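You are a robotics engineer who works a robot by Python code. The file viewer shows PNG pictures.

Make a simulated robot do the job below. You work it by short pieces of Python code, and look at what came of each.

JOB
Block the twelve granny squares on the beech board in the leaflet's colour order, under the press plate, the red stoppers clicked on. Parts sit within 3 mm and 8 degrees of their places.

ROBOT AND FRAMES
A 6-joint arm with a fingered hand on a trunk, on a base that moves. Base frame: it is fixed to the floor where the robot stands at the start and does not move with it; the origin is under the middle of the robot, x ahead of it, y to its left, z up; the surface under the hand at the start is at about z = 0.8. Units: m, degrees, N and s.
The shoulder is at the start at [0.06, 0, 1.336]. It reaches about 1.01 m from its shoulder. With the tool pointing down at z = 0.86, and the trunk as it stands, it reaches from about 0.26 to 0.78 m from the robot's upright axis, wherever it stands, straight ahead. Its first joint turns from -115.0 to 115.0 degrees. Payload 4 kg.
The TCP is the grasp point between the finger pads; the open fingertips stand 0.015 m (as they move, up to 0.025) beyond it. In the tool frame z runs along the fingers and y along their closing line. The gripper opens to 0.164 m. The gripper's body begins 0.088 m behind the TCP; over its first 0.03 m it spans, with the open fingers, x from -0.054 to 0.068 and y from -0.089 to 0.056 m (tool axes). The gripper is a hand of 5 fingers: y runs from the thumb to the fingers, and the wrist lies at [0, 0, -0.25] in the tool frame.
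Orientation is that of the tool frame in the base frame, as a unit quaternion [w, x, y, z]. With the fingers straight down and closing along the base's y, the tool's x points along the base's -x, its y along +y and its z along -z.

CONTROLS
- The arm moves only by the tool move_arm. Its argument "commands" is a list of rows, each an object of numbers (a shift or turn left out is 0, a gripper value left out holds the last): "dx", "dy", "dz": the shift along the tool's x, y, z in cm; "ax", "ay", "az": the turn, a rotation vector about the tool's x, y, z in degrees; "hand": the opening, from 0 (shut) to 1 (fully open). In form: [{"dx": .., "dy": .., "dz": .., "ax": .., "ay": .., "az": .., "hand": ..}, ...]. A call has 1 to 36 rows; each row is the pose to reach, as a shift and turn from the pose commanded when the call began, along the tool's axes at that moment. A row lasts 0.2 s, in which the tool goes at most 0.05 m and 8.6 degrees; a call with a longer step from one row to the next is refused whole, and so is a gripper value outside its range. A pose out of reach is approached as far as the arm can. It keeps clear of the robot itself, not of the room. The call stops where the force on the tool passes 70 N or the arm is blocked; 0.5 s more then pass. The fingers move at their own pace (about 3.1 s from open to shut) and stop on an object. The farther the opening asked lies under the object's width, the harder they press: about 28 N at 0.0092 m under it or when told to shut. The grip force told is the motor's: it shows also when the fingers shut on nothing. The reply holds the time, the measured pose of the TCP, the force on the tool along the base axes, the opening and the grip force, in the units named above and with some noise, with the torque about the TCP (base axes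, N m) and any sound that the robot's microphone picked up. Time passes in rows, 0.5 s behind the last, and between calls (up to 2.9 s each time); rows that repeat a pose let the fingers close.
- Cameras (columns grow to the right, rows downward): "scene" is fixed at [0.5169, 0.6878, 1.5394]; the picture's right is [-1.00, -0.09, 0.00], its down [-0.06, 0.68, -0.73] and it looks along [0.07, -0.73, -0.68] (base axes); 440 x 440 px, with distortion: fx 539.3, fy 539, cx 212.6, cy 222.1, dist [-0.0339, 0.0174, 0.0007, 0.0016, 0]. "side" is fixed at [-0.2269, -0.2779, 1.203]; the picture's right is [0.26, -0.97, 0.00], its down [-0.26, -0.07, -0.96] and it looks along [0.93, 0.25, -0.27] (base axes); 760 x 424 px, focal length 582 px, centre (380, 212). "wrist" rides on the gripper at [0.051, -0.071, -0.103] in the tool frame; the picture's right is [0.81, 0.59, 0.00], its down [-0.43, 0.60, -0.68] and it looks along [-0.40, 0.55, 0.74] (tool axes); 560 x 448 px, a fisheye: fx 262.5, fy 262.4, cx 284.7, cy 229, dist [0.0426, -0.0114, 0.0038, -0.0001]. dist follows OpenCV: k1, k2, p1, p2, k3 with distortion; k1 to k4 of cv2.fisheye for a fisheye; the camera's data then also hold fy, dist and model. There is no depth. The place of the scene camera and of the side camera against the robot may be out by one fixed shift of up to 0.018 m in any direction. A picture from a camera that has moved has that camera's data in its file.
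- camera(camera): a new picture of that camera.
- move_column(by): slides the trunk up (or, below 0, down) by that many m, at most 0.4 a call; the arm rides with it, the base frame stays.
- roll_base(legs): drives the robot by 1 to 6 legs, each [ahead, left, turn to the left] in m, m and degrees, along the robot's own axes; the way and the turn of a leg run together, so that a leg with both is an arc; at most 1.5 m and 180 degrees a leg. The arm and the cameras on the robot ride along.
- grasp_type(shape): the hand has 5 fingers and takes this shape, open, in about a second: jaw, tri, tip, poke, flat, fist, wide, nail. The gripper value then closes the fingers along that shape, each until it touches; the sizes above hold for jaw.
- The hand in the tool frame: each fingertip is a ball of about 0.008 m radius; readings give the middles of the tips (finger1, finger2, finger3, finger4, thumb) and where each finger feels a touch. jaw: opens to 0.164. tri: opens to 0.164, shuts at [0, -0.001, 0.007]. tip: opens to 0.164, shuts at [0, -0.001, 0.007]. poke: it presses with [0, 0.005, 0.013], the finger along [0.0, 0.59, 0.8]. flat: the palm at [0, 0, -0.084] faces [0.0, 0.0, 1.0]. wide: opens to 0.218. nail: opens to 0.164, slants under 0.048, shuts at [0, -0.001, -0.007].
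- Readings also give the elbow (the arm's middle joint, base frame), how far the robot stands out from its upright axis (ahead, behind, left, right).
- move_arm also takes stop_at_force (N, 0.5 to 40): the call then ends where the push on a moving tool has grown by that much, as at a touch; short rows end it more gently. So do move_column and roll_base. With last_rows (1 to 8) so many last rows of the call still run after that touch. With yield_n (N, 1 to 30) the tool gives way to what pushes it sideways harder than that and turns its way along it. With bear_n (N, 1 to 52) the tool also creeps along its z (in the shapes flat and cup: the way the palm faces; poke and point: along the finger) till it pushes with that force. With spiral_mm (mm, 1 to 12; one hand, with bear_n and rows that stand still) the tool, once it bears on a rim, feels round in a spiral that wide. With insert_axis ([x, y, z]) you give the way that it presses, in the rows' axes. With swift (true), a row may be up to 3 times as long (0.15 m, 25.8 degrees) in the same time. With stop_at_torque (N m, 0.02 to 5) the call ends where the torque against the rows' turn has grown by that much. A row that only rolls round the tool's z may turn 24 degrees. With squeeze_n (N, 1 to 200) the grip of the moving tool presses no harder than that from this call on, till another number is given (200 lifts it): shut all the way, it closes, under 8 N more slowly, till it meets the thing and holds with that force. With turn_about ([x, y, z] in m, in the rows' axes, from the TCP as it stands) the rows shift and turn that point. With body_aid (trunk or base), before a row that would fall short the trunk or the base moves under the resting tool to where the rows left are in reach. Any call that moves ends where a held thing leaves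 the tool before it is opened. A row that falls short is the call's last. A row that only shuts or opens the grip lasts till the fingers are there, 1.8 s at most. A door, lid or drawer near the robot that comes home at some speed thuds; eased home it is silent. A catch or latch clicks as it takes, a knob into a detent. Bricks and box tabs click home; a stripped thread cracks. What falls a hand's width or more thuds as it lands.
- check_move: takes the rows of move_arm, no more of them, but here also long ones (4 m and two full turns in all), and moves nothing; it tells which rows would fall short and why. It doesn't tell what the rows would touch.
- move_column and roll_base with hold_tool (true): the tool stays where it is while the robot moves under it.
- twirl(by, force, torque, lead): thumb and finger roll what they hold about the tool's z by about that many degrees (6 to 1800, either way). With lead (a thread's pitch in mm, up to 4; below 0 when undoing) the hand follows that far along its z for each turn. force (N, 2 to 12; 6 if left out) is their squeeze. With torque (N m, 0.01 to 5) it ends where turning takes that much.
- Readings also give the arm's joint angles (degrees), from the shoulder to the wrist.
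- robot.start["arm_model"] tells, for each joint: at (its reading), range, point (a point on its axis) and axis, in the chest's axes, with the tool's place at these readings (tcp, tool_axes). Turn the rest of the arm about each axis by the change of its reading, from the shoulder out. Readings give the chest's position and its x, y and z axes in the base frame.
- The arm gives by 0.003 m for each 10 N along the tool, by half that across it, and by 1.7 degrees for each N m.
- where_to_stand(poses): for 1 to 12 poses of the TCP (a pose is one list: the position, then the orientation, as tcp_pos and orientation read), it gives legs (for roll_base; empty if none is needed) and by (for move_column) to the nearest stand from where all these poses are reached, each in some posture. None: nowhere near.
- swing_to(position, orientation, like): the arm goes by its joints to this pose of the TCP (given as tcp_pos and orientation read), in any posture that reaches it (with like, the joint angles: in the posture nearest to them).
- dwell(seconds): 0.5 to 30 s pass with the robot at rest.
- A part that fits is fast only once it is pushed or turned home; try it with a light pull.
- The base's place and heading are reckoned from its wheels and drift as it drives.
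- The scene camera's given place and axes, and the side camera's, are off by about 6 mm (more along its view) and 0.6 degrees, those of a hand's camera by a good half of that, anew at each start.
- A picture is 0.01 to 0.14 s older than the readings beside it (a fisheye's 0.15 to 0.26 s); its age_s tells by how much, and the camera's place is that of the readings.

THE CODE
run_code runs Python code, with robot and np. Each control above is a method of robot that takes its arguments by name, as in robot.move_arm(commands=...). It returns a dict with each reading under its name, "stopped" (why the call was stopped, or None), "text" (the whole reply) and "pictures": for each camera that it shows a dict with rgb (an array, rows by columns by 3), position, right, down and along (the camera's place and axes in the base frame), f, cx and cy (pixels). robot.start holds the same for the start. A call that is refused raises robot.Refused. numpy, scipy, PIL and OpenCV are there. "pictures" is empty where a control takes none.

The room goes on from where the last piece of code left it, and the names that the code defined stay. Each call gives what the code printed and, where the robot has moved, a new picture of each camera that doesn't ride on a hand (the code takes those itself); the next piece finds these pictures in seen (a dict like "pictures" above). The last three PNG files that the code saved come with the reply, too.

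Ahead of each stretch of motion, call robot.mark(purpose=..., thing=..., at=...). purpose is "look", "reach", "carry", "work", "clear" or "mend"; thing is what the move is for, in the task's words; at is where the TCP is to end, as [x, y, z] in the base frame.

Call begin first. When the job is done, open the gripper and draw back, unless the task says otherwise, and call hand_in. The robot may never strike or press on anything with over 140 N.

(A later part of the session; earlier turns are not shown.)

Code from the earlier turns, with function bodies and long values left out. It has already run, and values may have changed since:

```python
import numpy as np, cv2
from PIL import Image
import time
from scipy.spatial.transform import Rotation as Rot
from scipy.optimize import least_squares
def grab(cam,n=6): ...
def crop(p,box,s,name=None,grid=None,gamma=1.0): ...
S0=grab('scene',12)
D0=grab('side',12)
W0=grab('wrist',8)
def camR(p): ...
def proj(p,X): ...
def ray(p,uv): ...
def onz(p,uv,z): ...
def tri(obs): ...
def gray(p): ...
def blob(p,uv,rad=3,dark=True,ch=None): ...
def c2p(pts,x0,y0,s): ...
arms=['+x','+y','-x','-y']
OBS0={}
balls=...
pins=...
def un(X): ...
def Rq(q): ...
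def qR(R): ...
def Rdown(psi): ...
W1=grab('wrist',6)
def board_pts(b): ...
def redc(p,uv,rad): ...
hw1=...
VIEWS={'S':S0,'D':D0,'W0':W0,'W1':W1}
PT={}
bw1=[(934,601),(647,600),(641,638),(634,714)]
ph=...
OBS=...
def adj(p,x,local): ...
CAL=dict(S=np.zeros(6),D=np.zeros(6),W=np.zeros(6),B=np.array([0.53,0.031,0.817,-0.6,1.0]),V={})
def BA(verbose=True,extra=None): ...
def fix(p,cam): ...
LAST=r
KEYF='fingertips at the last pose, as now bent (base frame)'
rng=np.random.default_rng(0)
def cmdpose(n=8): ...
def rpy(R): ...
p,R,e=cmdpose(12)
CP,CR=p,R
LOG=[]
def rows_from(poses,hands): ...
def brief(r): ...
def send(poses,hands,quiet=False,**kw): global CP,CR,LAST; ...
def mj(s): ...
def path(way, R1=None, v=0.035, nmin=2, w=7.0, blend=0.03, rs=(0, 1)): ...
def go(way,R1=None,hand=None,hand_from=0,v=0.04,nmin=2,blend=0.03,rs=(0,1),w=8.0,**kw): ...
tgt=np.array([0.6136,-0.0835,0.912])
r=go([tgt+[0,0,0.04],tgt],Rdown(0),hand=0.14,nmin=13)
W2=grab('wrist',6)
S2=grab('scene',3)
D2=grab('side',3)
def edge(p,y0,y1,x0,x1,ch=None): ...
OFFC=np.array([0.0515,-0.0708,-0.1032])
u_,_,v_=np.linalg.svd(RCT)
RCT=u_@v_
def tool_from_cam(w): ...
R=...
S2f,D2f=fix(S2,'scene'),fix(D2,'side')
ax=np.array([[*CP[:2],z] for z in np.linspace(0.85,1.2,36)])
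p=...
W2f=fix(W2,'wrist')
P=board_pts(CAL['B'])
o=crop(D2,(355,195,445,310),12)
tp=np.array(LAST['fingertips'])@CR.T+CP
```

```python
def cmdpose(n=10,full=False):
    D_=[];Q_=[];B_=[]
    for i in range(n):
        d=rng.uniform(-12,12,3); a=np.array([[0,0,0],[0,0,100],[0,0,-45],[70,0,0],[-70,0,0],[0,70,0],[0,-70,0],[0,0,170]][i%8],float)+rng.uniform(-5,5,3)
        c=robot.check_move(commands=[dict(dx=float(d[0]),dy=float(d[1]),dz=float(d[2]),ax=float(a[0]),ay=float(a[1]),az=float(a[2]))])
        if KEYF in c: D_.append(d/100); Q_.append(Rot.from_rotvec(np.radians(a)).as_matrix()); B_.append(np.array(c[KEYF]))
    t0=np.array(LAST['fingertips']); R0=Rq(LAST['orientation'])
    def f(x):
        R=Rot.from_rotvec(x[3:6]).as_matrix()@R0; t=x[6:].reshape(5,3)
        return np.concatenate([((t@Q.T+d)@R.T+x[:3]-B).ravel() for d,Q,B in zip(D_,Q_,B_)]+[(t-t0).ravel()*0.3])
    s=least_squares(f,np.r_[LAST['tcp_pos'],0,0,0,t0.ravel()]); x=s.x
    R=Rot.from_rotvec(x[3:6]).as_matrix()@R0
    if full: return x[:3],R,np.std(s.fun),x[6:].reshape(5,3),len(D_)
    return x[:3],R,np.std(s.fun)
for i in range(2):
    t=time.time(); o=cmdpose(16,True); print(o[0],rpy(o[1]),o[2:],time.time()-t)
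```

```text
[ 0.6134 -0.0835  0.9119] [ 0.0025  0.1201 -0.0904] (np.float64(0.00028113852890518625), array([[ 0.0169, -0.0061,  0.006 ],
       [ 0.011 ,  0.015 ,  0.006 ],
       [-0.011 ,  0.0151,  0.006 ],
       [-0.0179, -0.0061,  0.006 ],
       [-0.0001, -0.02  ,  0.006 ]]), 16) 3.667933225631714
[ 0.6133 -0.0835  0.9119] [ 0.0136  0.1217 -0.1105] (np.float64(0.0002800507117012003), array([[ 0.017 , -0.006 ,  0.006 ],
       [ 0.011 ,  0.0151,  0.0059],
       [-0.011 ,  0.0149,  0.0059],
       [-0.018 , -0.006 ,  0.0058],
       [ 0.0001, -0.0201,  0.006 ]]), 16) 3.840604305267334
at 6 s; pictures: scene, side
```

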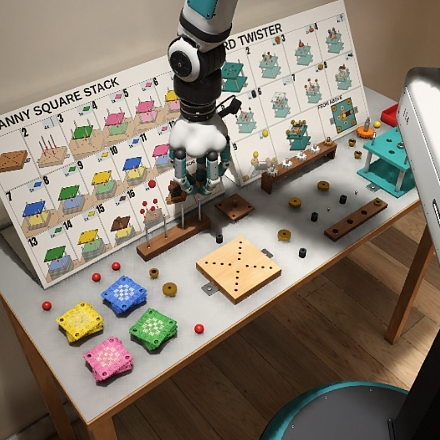

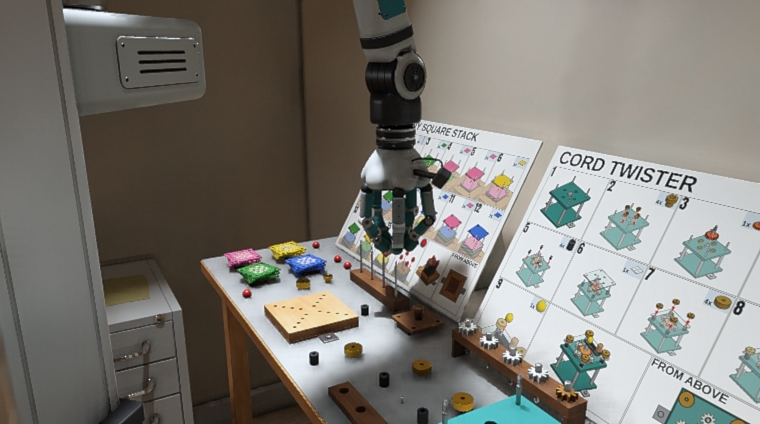

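```python
CP,CR=o[0],o[1]
def wposed(w,p,R,k=0.25):
    # camera pose from the commanded tool pose, blended a little with the reading
    q=dict(w); pm,Rm=tool_from_cam(w); pp=p+k*(pm-p); RR=Rot.from_rotvec(k*Rot.from_matrix(Rm@R.T).as_rotvec()).as_matrix()@R
    q['position']=pp+RR@OFFC; q['right'],q['down'],q['along']=(RR@RCT).T; q['tool']=(pp,RR); return q
OFFC=np.array([0.0512,-0.0705,-0.1032])
VIEWS['W1']=wposed(W1,np.array([0.5758,-0.1225,1.0297]),Rot.from_euler('xyz',[0,.07,.04],degrees=True).as_matrix()@Rdown(0))
VIEWS['W2']=wposed(W2,CP,CR)
def addview(name,keys,rad=3.5,sg=0.25,off=(0,0),verbose=False):
    v=VIEWS[name]; vf=fix(v,'wrist'); P=board_pts(CAL['B']); P.update(PT)
    for k in keys:
        u=proj(vf,P[k])[0]+off; b=blob(v,u,rad if isinstance(k,tuple) else rad+2.5,ch=[0.3,0.7,0])
        OBS.append((name,k,b,sg))
        if verbose: print(k,b,b-u)
addview('W2',[(a,i) for a in ['-y','+x'] for i in range(4)][:4]+[('-x',i) for i in range(4)]+[('+y',i) for i in range(4)]+['pl+y','pl-x','pl-y'],off=(1,0),verbose=True)
for j,uv in [(1,(515,1057)),(2,(506,1136)),(3,(494,1277))]: OBS.append(('W2','ball%d'%j,c2p(uv,140,40,4.5),0.5))
OBS.append(('W2','pt0',c2p((548,1135),140,40,4.5),0.7))
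AXO=[('D',VIEWS['W2']['tool'],(395.12,107),0.2),('D',VIEWS['W2']['tool'],(395.2,132),0.3),('S',VIEWS['W2']['tool'],(197.0,87),0.2),('S',VIEWS['W2']['tool'],(197.6,106),0.4)]
PTO=[('D',CP+CR@np.array([0.0176,-0.006,0.006]),c2p((499,651),355,195,12),0.6),('D',CP+CR@np.array([0,-0.02,0.006]),c2p((636,606),355,195,12),0.6)]
def extra(cams,P,x):
    res=[]
    for v,(p,R),uv,sg in AXO:
        pa=proj(cams[v],p+np.linspace(0.08,-0.3,20)[:,None]*R[:,2]); res.append((np.interp(uv[1],pa[::-1,1],pa[::-1,0])-uv[0])/sg)
    for v,X,uv,sg in PTO: res+=list((proj(cams[v],X)[0]-uv)/sg)
    zb=[P['ball%d'%j][2] for j in range(4)]; res+=list((zb-np.mean(zb))/0.0002)
    for j in range(4): res+=list((P['pt%d'%j]-P['pb%d'%j])[:2]/0.001)
    return np.array(res)
cams=BA(extra=extra)
for k in PT: print(k,PT[k])
```

```text
('-y', 0) [405.607  142.7443] [ 0.4912 -1.4535]
('-y', 1) [410.8596 155.6624] [ 0.4946 -1.2447]
('-y', 2) [415.6089 167.7214] [ 0.5231 -1.1319]
('-y', 3) [419.7089 178.9884] [ 0.3792 -1.0704]
('-x', 0) [474.0592 164.9531] [ 0.7091 -0.8984]
('-x', 1) [462.1759 171.0791] [ 0.5835 -0.9231]
('-x', 2) [450.079  177.2609] [ 0.5366 -0.9895]
('-x', 3) [437.7734 183.7522] [ 0.526  -0.8171]
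('+y', 0) [435.745  227.0305] [ 0.2881 -0.7117]
('+y', 1) [433.3166 219.0158] [ 0.3299 -0.7925]
('+y', 2) [430.5762 210.5242] [ 0.3229 -0.8046]
('+y', 3) [427.5633 201.3356] [ 0.3393 -0.9278]
pl+y [342.6336  73.3225] [ 0.5134 -2.5286]
pl-x [357.1572  17.9279] [ 1.4327 -3.5052]
Traceback (most recent call last):
  File "code11", line 16, in <module>
    addview('W2',[(a,i) for a in ['-y','+x'] for i in range(4)][:4]+[('-x',i) for i in range(4)]+[('+y',i) for i in range(4)]+['pl+y','pl-x','pl-y'],off=(1,0),verbose=True)
    ~~~~~~~^^^^^^^^^^^^^^^^^^^^^^^^^^^^^^^^^^^^^^^^^^^^^^^^^^^^^^^^^^^^^^^^^^^^^^^^^^^^^^^^^^^^^^^^^^^^^^^^^^^^^^^^^^^^^^^^^^^^^^^^^^^^^^^^^^^^^^^^^^^^^^^^^^^^^^^^^^^^^^^^^
  File "code11", line 13, in addview
    u=proj(vf,P[k])[0]+off; b=blob(v,u,rad if isinstance(k,tuple) else rad+2.5,ch=[0.3,0.7,0])
                              ~~~~^^^^^^^^^^^^^^^^^^^^^^^^^^^^^^^^^^^^^^^^^^^^^^^^^^^^^^^^^^^^
  File "code3", line 45, in blob
    d=np.hypot(xx-u,yy-v); bg=np.median(w[(d>rad)&(d<rad+2)])
                                        ~^^^^^^^^^^^^^^^^^^^
IndexError: boolean index did not match indexed array along axis 0; size of axis is 0 but size of corresponding boolean axis is 17
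at 6 s; pictures: none, as the robot has not moved
```

```python
for j,uv in [(1,(515,1057)),(2,(506,1136)),(3,(494,1277))]: OBS.append(('W2','ball%d'%j,c2p(uv,140,40,4.5),0.5))
OBS.append(('W2','pt0',c2p((548,1135),140,40,4.5),0.7))
OBS.append(('W2','pl+x',c2p((651,97),140,40,4.5),0.7)); OBS.append(('W2','pl-y',c2p((888,13),0,0,3),0.7))
AXO=[('D',VIEWS['W2']['tool'],(395.12,107),0.2),('D',VIEWS['W2']['tool'],(395.2,132),0.3),('S',VIEWS['W2']['tool'],(197.0,87),0.2),('S',VIEWS['W2']['tool'],(197.6,106),0.4)]
PTO=[('D',CP+CR@np.array([0.0176,-0.006,0.006]),c2p((499,651),355,195,12),0.6),('D',CP+CR@np.array([0,-0.02,0.006]),c2p((636,606),355,195,12),0.6)]
def extra(cams,P,x):
    res=[]
    for v,(p,R),uv,sg in AXO:
        pa=proj(cams[v],p+np.linspace(0.08,-0.3,20)[:,None]*R[:,2]); res.append((np.interp(uv[1],pa[::-1,1],pa[::-1,0])-uv[0])/sg)
    for v,X,uv,sg in PTO: res+=list((proj(cams[v],X)[0]-uv)/sg)
    zb=[P['ball%d'%j][2] for j in range(4)]; res+=list((zb-np.mean(zb))/0.0002)
    for j in range(4): res+=list((P['pt%d'%j]-P['pb%d'%j])[:2]/0.001)
    return np.array(res)
cams=BA(extra=extra)
for k in PT: print(k,PT[k])
P=board_pts(CAL['B']);P.update(PT); print(extra(cams,P,None))
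```

```text
{'S': 0.14, 'D': 0.12, 'W0': 0.12, 'W1': 0.37, 'W2': 0.11}
S [ 3.263  -1.5857 -0.5747] [-0.04    0.0924 -0.2218] sd [3.1162 2.1781 2.939 ]
D [ 2.4183 -3.6291  0.1729] [ 0.2728  0.2338 -0.0808] sd [2.0171 3.0939 1.6939]
W [-1.7327  0.7413  2.4378] [-0.1355 -0.0934 -0.0544] sd [0.7692 0.82   0.8943]
board [ 0.5319  0.0304  0.8199 -0.9508  0.999 ] [0.0008 0.0006 0.0008 0.2055 0.0018]
{'W0': [1.34, 1.34, -0.0, 0.0, 0.01, -0.05], 'W1': [-0.16, -0.27, 0.14, -0.01, 0.01, -0.03], 'W2': [0.18, 0.26, -0.16, 0.01, -0.03, 0.03]}
ball0 [0.5884 0.1659 0.8088]
ball1 [0.7545 0.0428 0.8087]
ball2 [0.7837 0.0721 0.8087]
ball3 [0.8525 0.1433 0.8088]
pl+y [ 0.5489 -0.1037  0.817 ]
pl-x [ 0.5189 -0.1329  0.8171]
pl+x [ 0.5781 -0.1342  0.817 ]
pl-y [ 0.5482 -0.1625  0.8171]
pb0 [ 0.7009 -0.0006  0.8195]
pt0 [ 0.7007 -0.0009  0.8795]
pb1 [ 0.6723 -0.028   0.8194]
pt1 [ 0.6722 -0.0282  0.8792]
pb2 [ 0.6432 -0.0561  0.8201]
pt2 [ 0.6433 -0.0562  0.8798]
pb3 [ 0.6151 -0.0837  0.8196]
pt3 [ 0.6148 -0.0841  0.8799]
lf0 [ 0.675  -0.2946  1.0675]
lf1 [ 0.5728 -0.1899  0.8057]
lf2 [0.8684 0.1074 0.8066]
[ 0.4519 -0.1417  0.0663 -0.4745 -0.5656 -0.5853 -0.5993  0.7988  0.1309 -0.1457 -0.1426  0.1573 -0.207  -0.3158 -0.1186 -0.1906  0.0991 -0.0663 -0.2747
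 -0.4419]
at 6 s; pictures: none, as the robot has not moved
```

```python
PIN=[np.array([0.6578,-0.0422])+s*np.array([0.7187,0.6953]) for s in (0.06,0.02,-0.02,-0.06)]
print(PIN)
r=go([[*PIN[3],0.895],[*PIN[3],0.867]],Rdown(17),hand=0.10,v=0.015,rs=(0,0.6),w=9,blend=0.01)
W3=grab('wrist',4); S3=grab('scene',2); D3=grab('side',2)
print(tool_from_cam(W3)[0],r['fingertips'])
crop(W3,(200,90,370,280),6,'a.png',20)
crop(S3,(160,140,240,240),10,'b.png',20)
crop(D3,(350,210,440,320),10,'c.png',20)
```

```text
[array([ 0.7009, -0.0005]), array([ 0.6722, -0.0283]), array([ 0.6434, -0.0561]), array([ 0.6147, -0.0839])]
stopped: None | time: 7.9 | tcp_pos: [0.6162, -0.0839, 0.8674] | orientation: [0.0, -0.147, 0.989, 0.001] | force: [-0.6, -0.7, 0.8] | torque: [-0.01, 0.04, 0.0] | width: 0.0156 | finger_force: 0.0 | joints allow a turn about the tool's z of: [310.0, -30.0]
   cmd [ 0.6147 -0.0839  0.867 ] [ 0.  0. 17.]
[ 0.616  -0.0847  0.8669] [[0.0155, -0.0057, 0.0073], [0.0092, 0.0129, 0.0071], [-0.0091, 0.0129, 0.0074], [-0.016, -0.0044, 0.0074], [0.0004, -0.0162, 0.0074]]
at 8 s; pictures: scene, side, a.png, b.png, c.png
```

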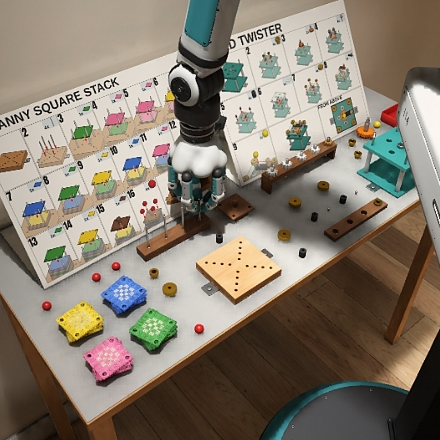

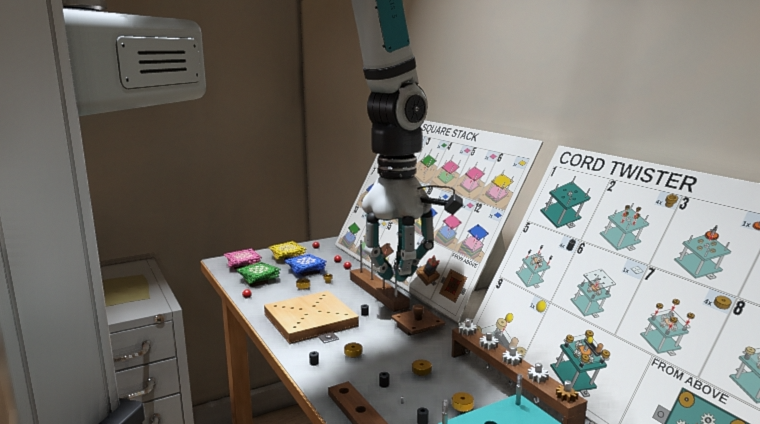

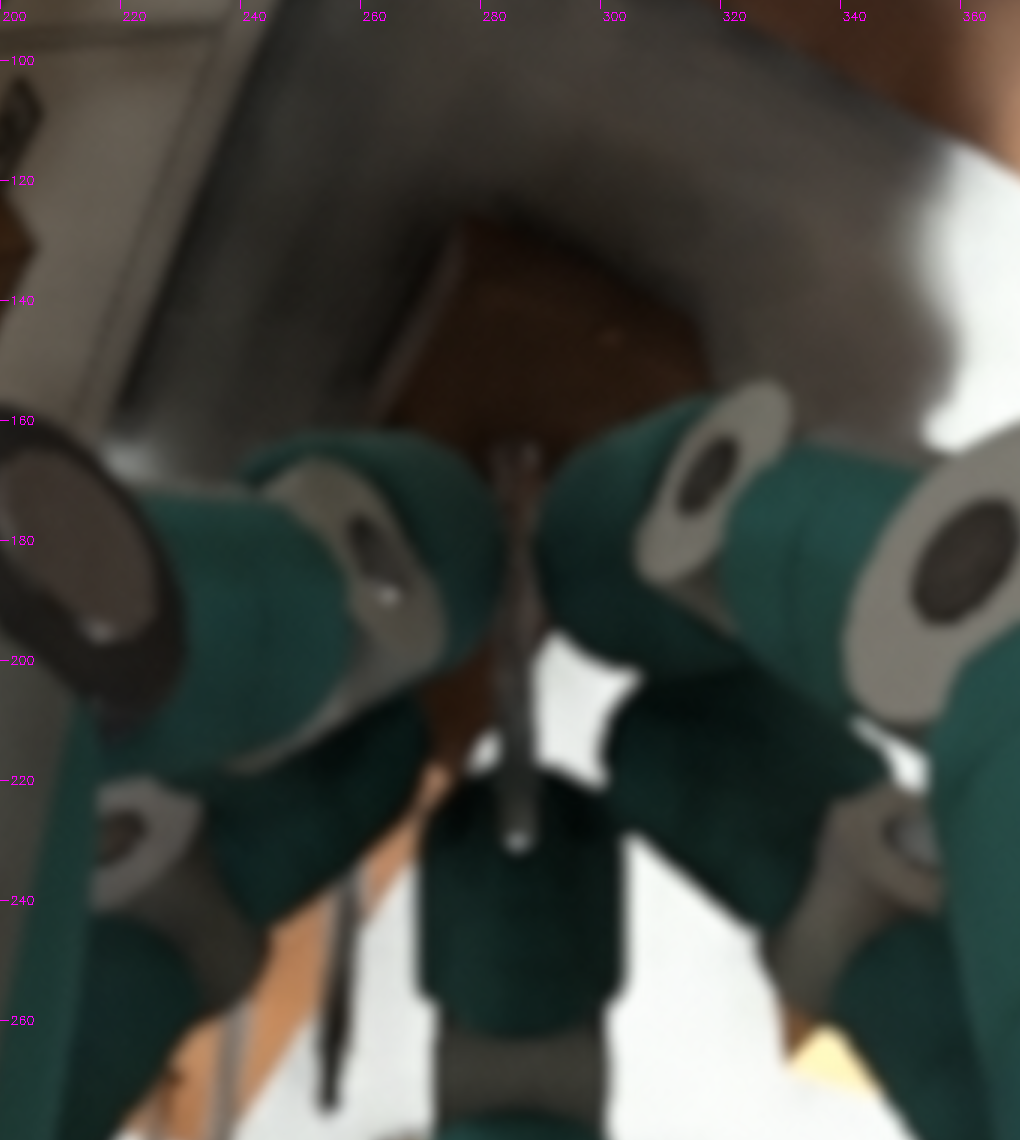

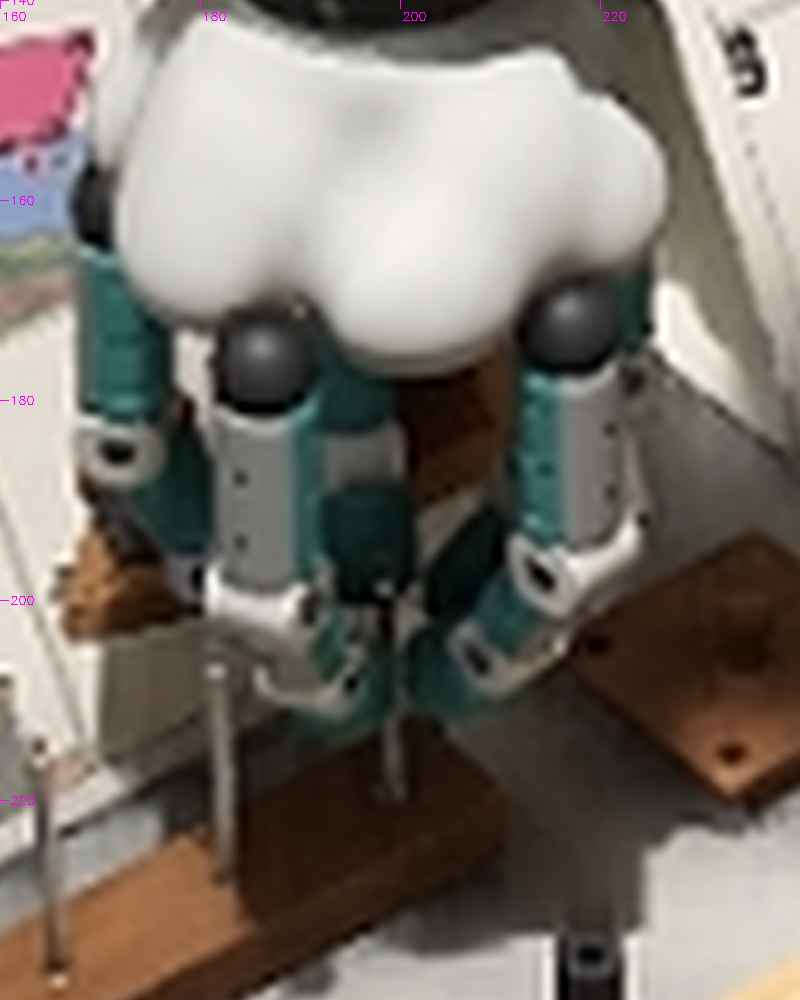

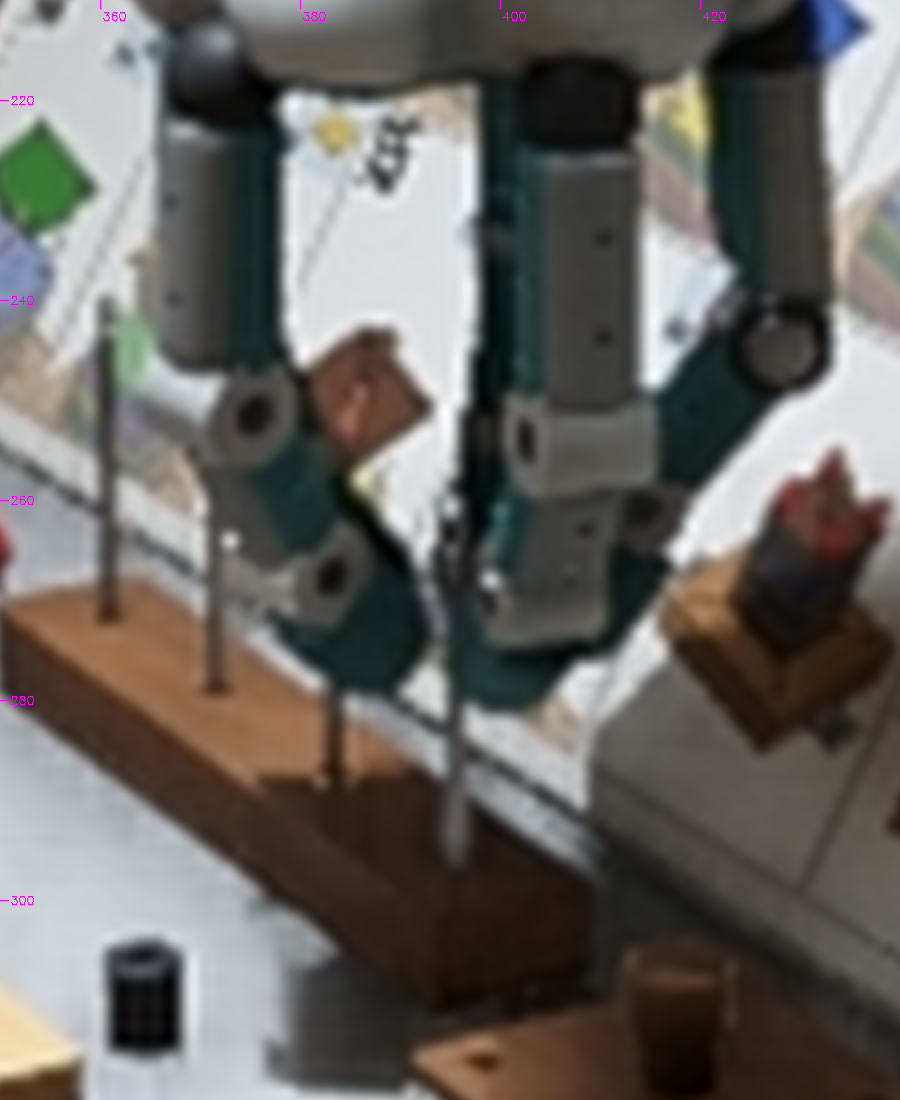

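```python
W3f=fix(wposed(W3,CP,CR),'wrist'); print(proj(W3f,[[*PIN[3],0.8797],[*PIN[3],0.8197],[*PIN[2],0.8797]]))
r=send([(CP,CR)],[0.0])
print(r['fingertips'])
W4=grab('wrist',3); D4=grab('side',2)
crop(W4,(200,90,370,280),6,'a.png',20)
crop(D4,(350,210,440,320),10,'c.png',20)
```

```text
[[289.0074 233.2987]
 [287.817  169.2233]
 [256.434  278.536 ]]
stopped: None | time: 9.0 | tcp_pos: [0.616, -0.0837, 0.8675] | orientation: [0.0, -0.147, 0.989, 0.001] | force: [-0.3, 0.1, -0.6] | mean force: [-0.15, 0.38, -0.14] | torque: [0.02, 0.02, -0.01] | width: 0.0 | finger_force: 27.9 | touch: [[0.0008, -0.0011, 0.009], [0.001, 0.0023, 0.008], [-0.0017, 0.0017, 0.008], [-0.0021, -0.0009, 0.0084], [0.0003, -0.0023, 0.0066]] | joints allow a turn about the tool's z of: [310.0, -30.0]
   cmd [ 0.6147 -0.0839  0.867 ] [ 0.  0. 17.]
[[0.0054, -0.0018, 0.009], [0.0044, 0.0052, 0.0073], [-0.0032, 0.0063, 0.008], [-0.0062, -0.0018, 0.0079], [-0.0002, -0.0062, 0.0074]]
at 9 s; pictures: scene, side, a.png, c.png
```

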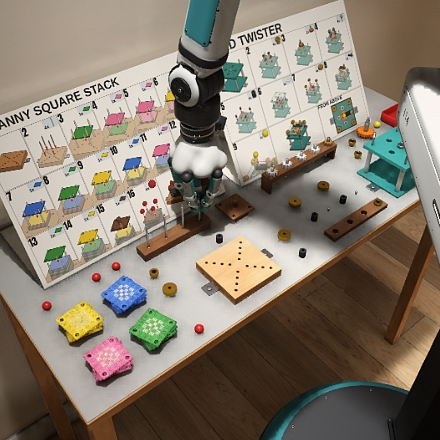

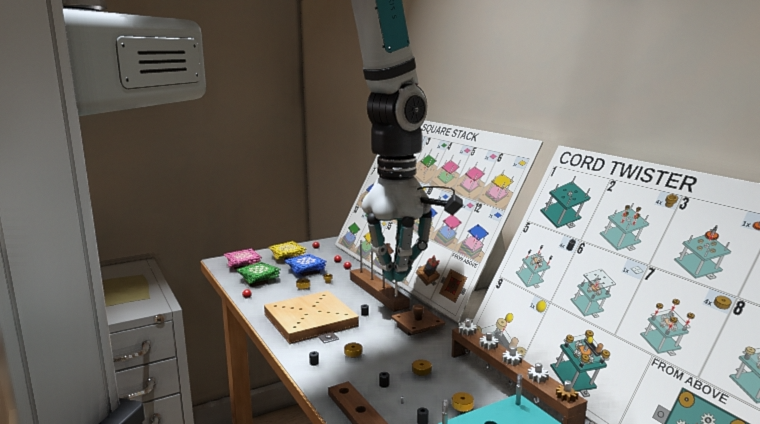

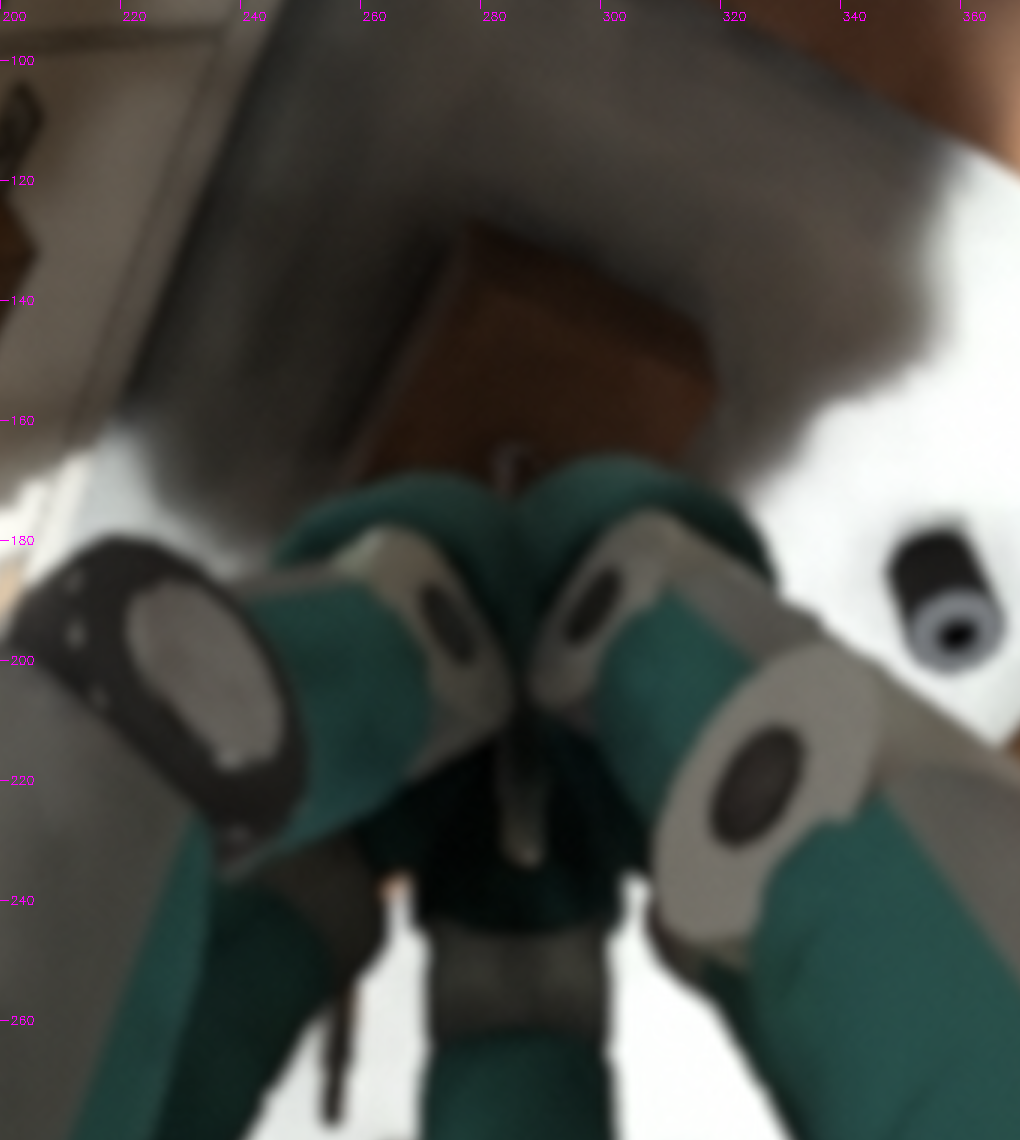

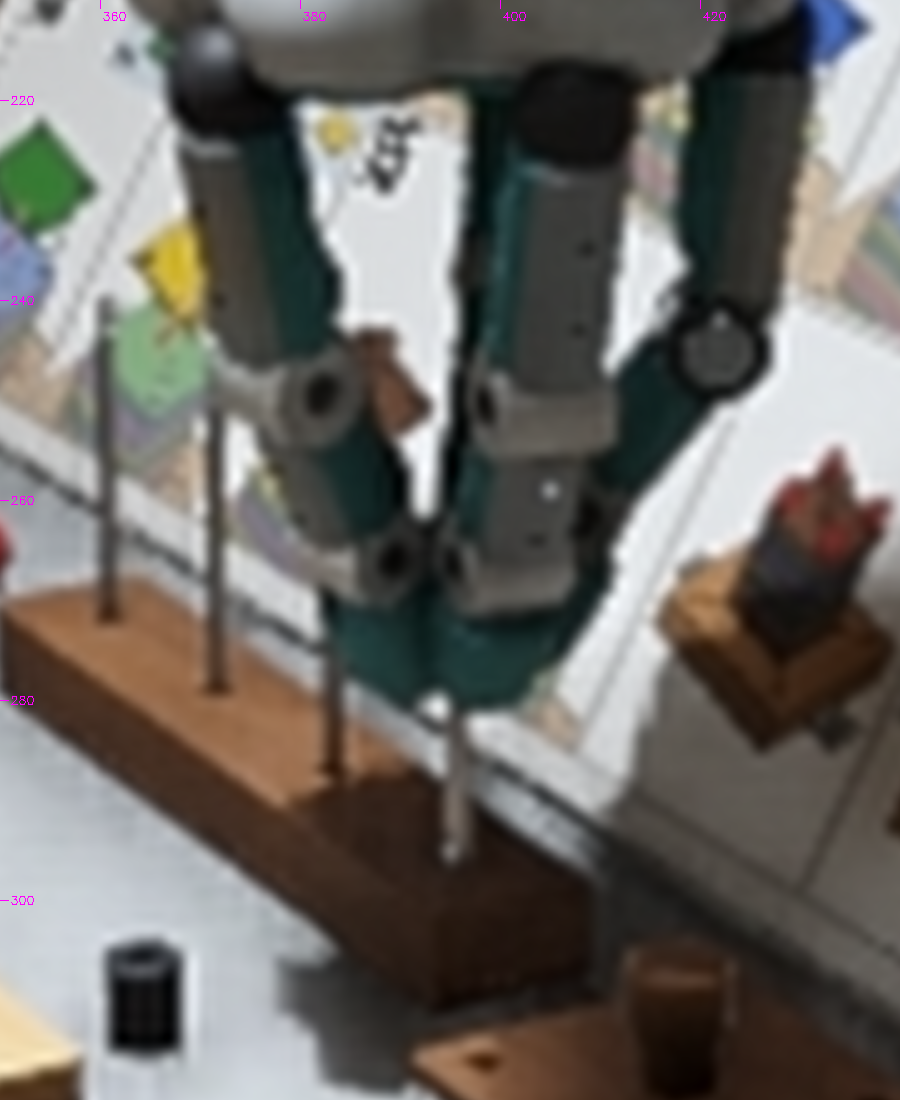

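```python
H={a:board_pts(CAL['B'])[(a,2)] for a in arms}; print(H)
robot.mark(purpose='carry',thing='first pin to the beech board',at=[*map(float,H['+x'][:2]),0.868])
ps=path([[*CP[:2],0.905],[*H['+x'][:2],0.905],[*H['+x'][:2],0.892]],None,v=0.025,blend=0.015)
print(len(ps),[np.round(p[0],4).tolist() for p in ps[:5]])
ps=[(CP+[0,0,dz],CR) for dz in (0.003,0.010,0.020)]
c0=CP.copy(); CP=ps[-1][0]
rest=path([[*CP[:2],0.908],[*H['+x'][:2],0.908],[*H['+x'][:2],0.892]],None,v=0.03,blend=0.02); CP=c0
r=send(ps+rest,[None]*(len(ps)+len(rest)))
print(r['fingertips'])
W5=grab('wrist',4); S5=grab('scene',3); D5=grab('side',3)
crop(W5,(180,60,400,280),6,'a.png',20)
crop(S5,(185,200,265,290),12,'b.png',10)
crop(D5,(275,230,360,330),12,'c.png',10)
```

```text
{'+x': array([0.5616, 0.0299, 0.8199]), '+y': array([0.5324, 0.06  , 0.8199]), '-x': array([0.5022, 0.0308, 0.8199]), '-y': array([0.5314, 0.0007, 0.8199])}
10 [[0.6147, -0.0839, 0.8716], [0.6147, -0.0839, 0.8843], [0.6129, -0.0801, 0.9017], [0.6037, -0.0603, 0.905], [0.5933, -0.038, 0.905]]
stopped: None | time: 12.5 | tcp_pos: [0.562, 0.0298, 0.8931] | orientation: [0.0, -0.147, 0.989, 0.001] | force: [0.2, 0.2, -1.0] | torque: [0.0, 0.0, 0.02] | width: 0.0 | finger_force: 28.1 | touch: [[-0.0013, 0.0059, 0.0069], None, None, None, None] | joints allow a turn about the tool's z of: [310.0, -50.0]
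   cmd [0.5616 0.0299 0.892 ] [ 0.  0. 17.]
[[0.0019, 0.0057, 0.0062], [-0.0071, 0.0071, 0.0067], [-0.0101, 0.0008, 0.0085], [-0.0064, -0.0045, 0.0085], [0.0006, -0.0056, 0.0066]]
at 12 s; pictures: scene, side, a.png, b.png, c.png
```

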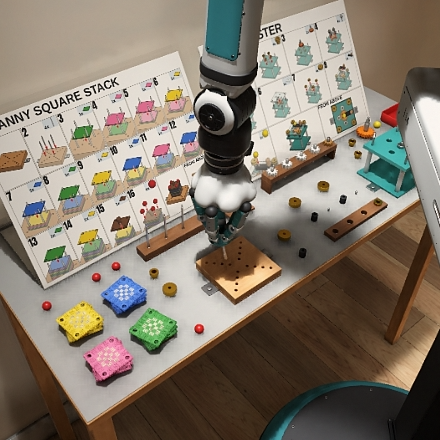

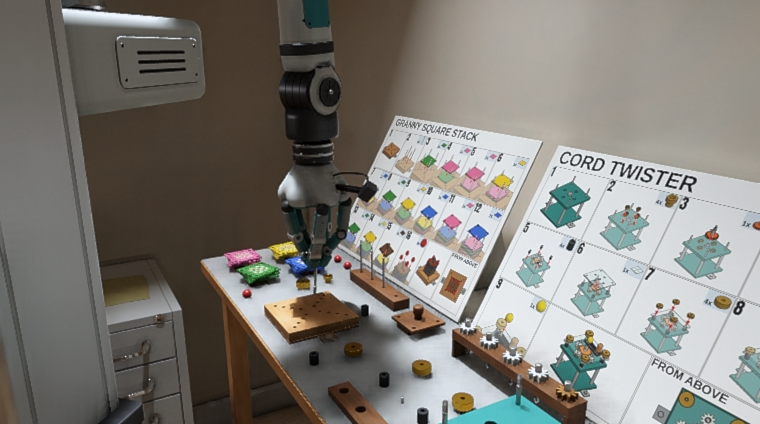

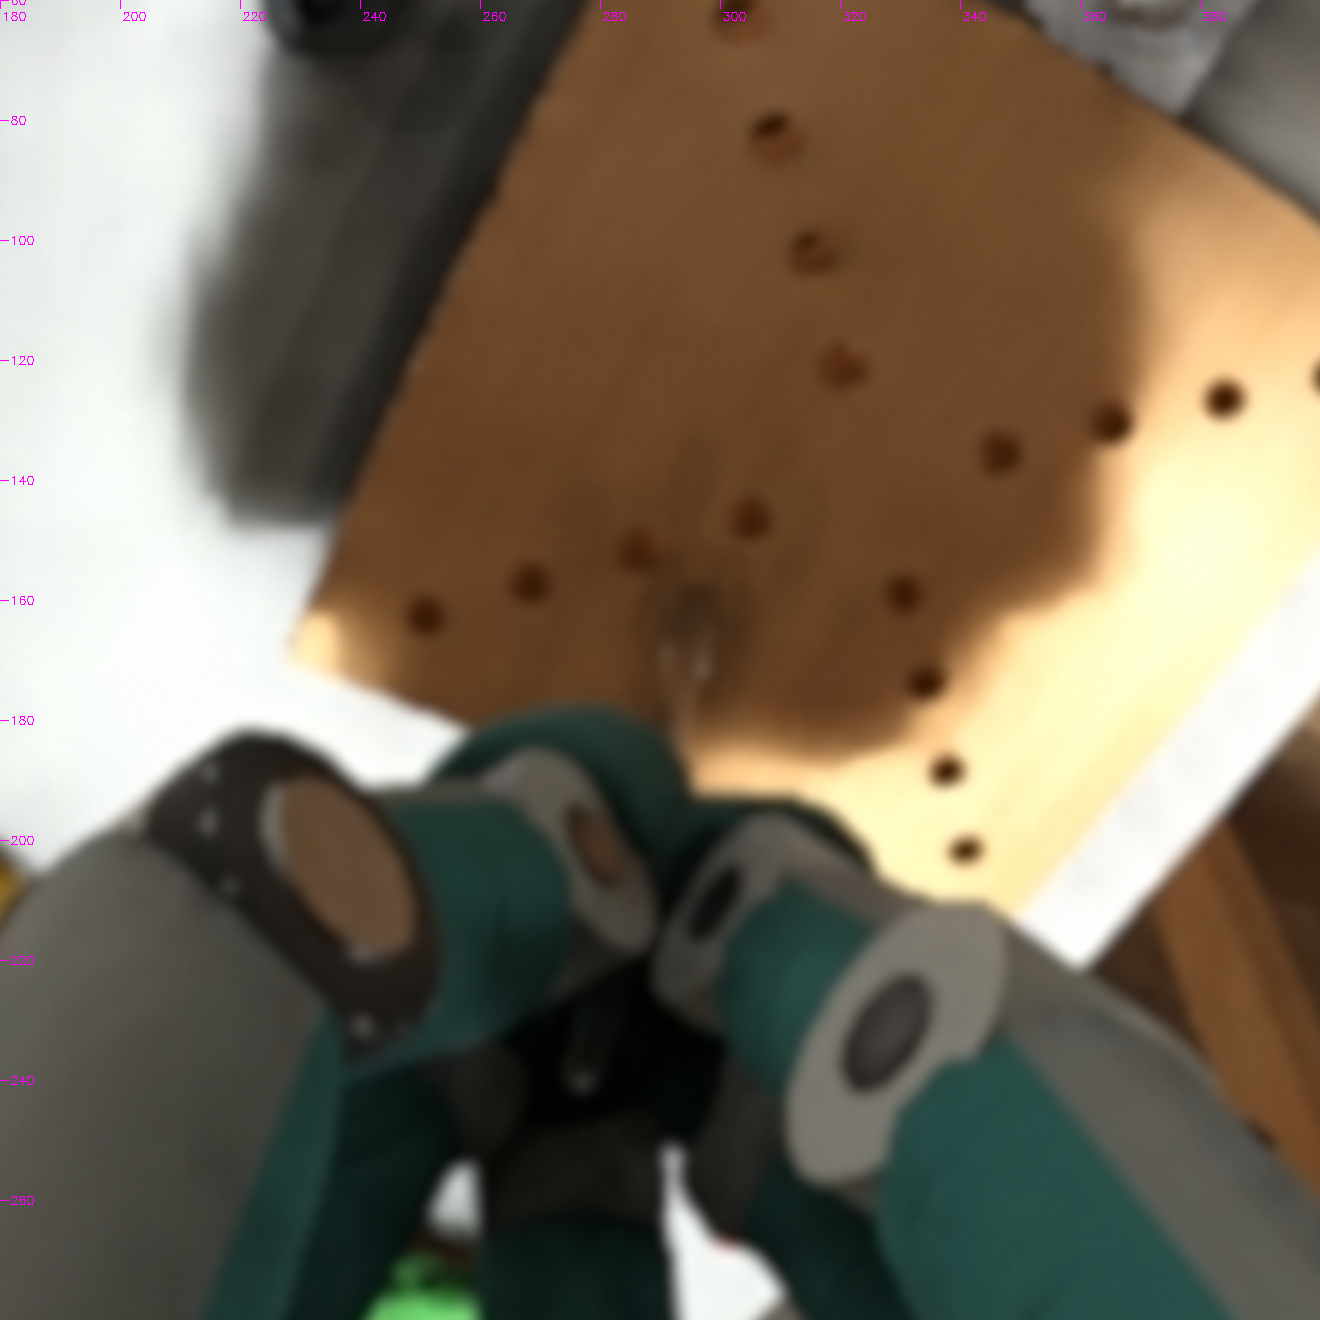

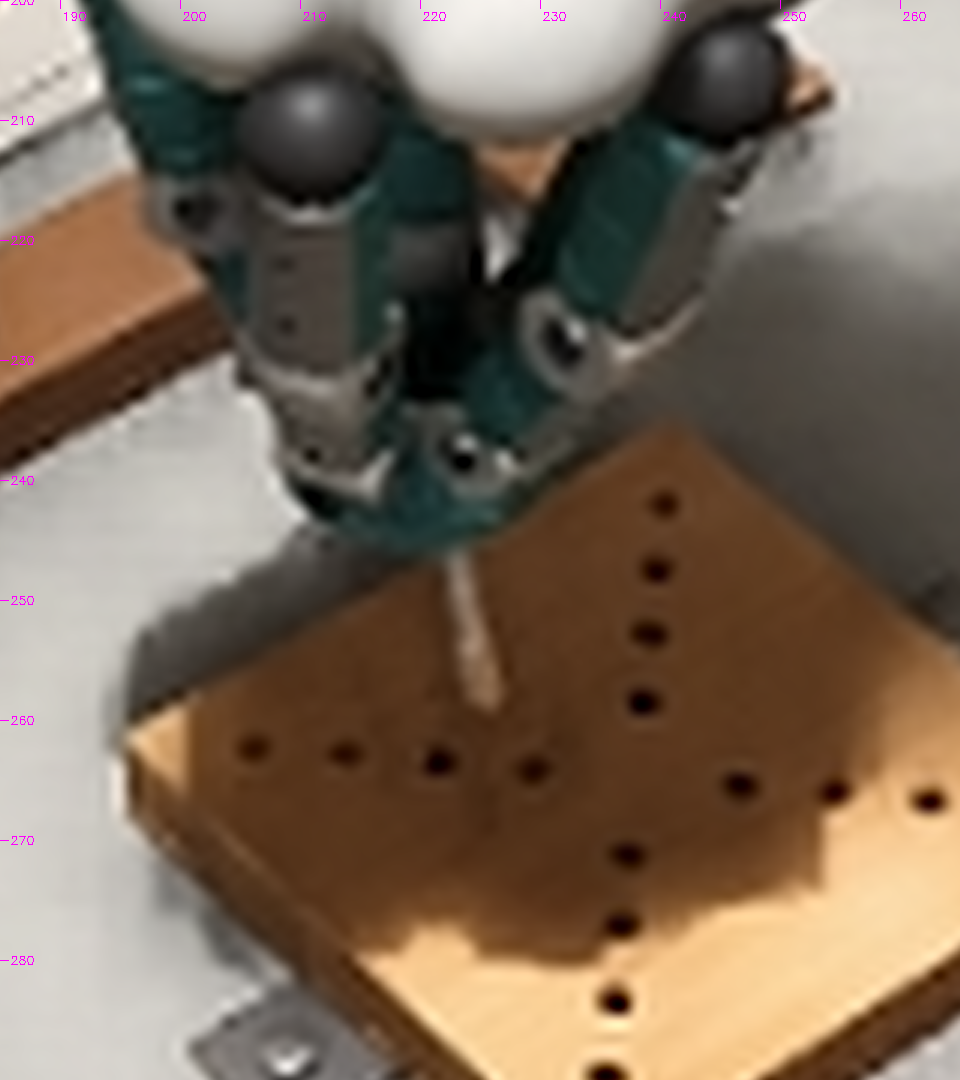

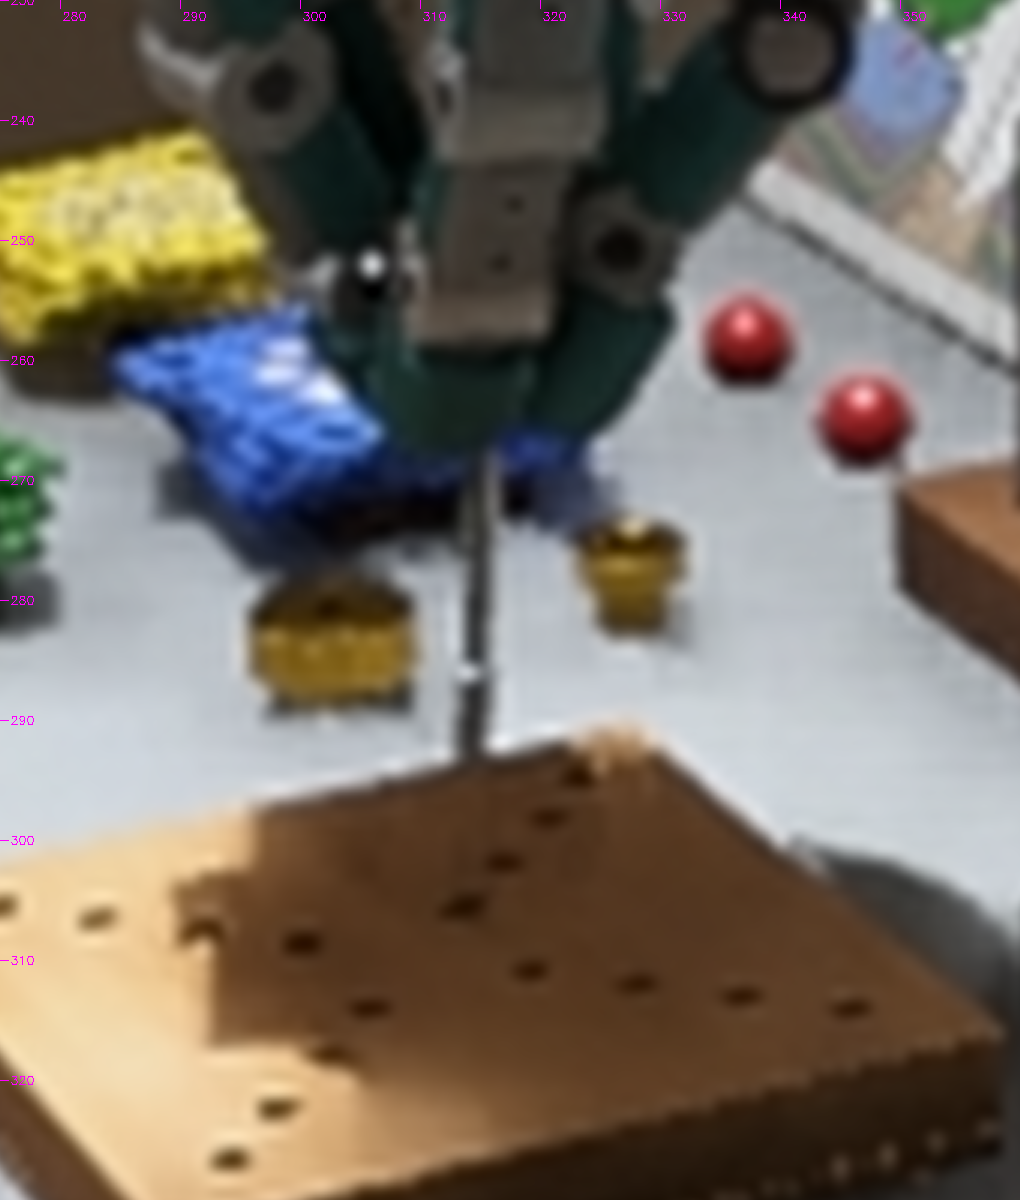

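```python
VIEWS['W5']=wposed(W5,CP,CR)
addview('W5',[('+x',i) for i in range(4)]+[('+y',i) for i in range(4)]+[('-x',i) for i in (1,2,3)],rad=5,verbose=True)
VIEWS['W3']=wposed(W3,np.array([0.6147,-0.0839,0.867]),Rdown(17))
OBS.append(('W3','pt3',c2p((517,843),200,90,6),0.4)); OBS.append(('W3','pt2',c2p((329,1105),200,90,6),0.4)); OBS.append(('W3','pb3',c2p((516,463),200,90,6),1.0))
cams=BA(extra=extra)
W5f=cams['W5']; S5f=fix(S5,'scene'); D5f=fix(D5,'side')
print(tri([(S5f,c2p((485,700),185,200,12)),(D5f,c2p((471,765),275,230,12))]))
print(tri([(S5f,c2p((485,700),185,200,12)),(D5f,c2p((471,765),275,230,12)),(W5f,c2p((690,620),180,60,6))]))
def enh(p,box,s,name,lo=None,hi=None,grid=10):
    x0,y0,x1,y1=box; im=p['rgb'].copy(); sub=im[y0:y1,x0:x1]
    lo=np.percentile(sub,1) if lo is None else lo; hi=np.percentile(sub,99) if hi is None else hi
    return crop((im-lo)/(hi-lo)*255,box,s,name,grid)
W5b=grab('wrist',12)
enh(W5b,(255,135,325,255),11,'a.png',0,130)
enh(D5,(300,260,330,310),22,'b.png',20,160,5)
enh(S5,(210,235,240,270),24,'c.png',20,200,5)
```

```text
('+x', 0) [251.1489 162.6971] [-0.2427 -0.0935]
('+x', 1) [268.5682 157.3756] [-0.5291  0.0335]
('+x', 2) [286.8859 152.6281] [-0.494   0.6832]
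('+x', 3) [305.1298 146.6968] [-0.9648  0.0373]
('+y', 0) [340.9548 201.6789] [-0.9756 -0.7911]
('+y', 1) [337.712  188.3282] [-1.1608 -0.8324]
('+y', 2) [333.3597 172.788 ] [-2.1015 -2.0092]
('+y', 3) [330.5789 158.9891] [-1.0794 -0.3492]
('-x', 1) [383.981 126.456] [-1.4964 -0.4844]
('-x', 2) [364.0937 130.0588] [-2.7739 -1.1083]
('-x', 3) [346.8132 135.5867] [-1.1321 -0.1287]
{'S': 0.14, 'D': 0.14, 'W0': 0.13, 'W1': 0.38, 'W2': 0.12, 'W5': 0.56, 'W3': 0.22}
S [4.2298 0.6038 0.7657] [-0.0291  0.0193 -0.3495] sd [2.5598 1.9982 2.7447]
D [-0.2028 -1.4593  0.9836] [ 0.2919  0.2489 -0.2626] sd [1.6936 2.3854 1.6262]
W [-1.0828  1.9448  1.7951] [-0.0584 -0.2611  0.0394] sd [0.6414 0.7084 0.8096]
board [ 0.5324  0.0312  0.8195 -1.07    1.0005] [0.0007 0.0005 0.0008 0.1522 0.0016]
{'W0': [0.18, 1.13, -0.02, 0.01, 0.01, -0.05], 'W1': [-0.15, -0.27, -0.04, -0.04, 0.01, -0.01], 'W2': [0.41, 0.09, -0.74, -0.02, -0.05, 0.04], 'W5': [-0.13, -0.1, 0.4, 0.02, 0.04, -0.04], 'W3': [-0.07, 0.22, 0.19, 0.02, -0.0, 0.01]}
(array([0.5554, 0.0321, 0.8357]), [array([-0.06, -0.11]), array([-0.1,  0.1])])
(array([0.5561, 0.0326, 0.836 ]), [array([-0.47, -0.  ]), array([-0.28, -0.26]), array([ 0.93, -1.23])])
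at 12 s; pictures: a.png, b.png, c.png
```

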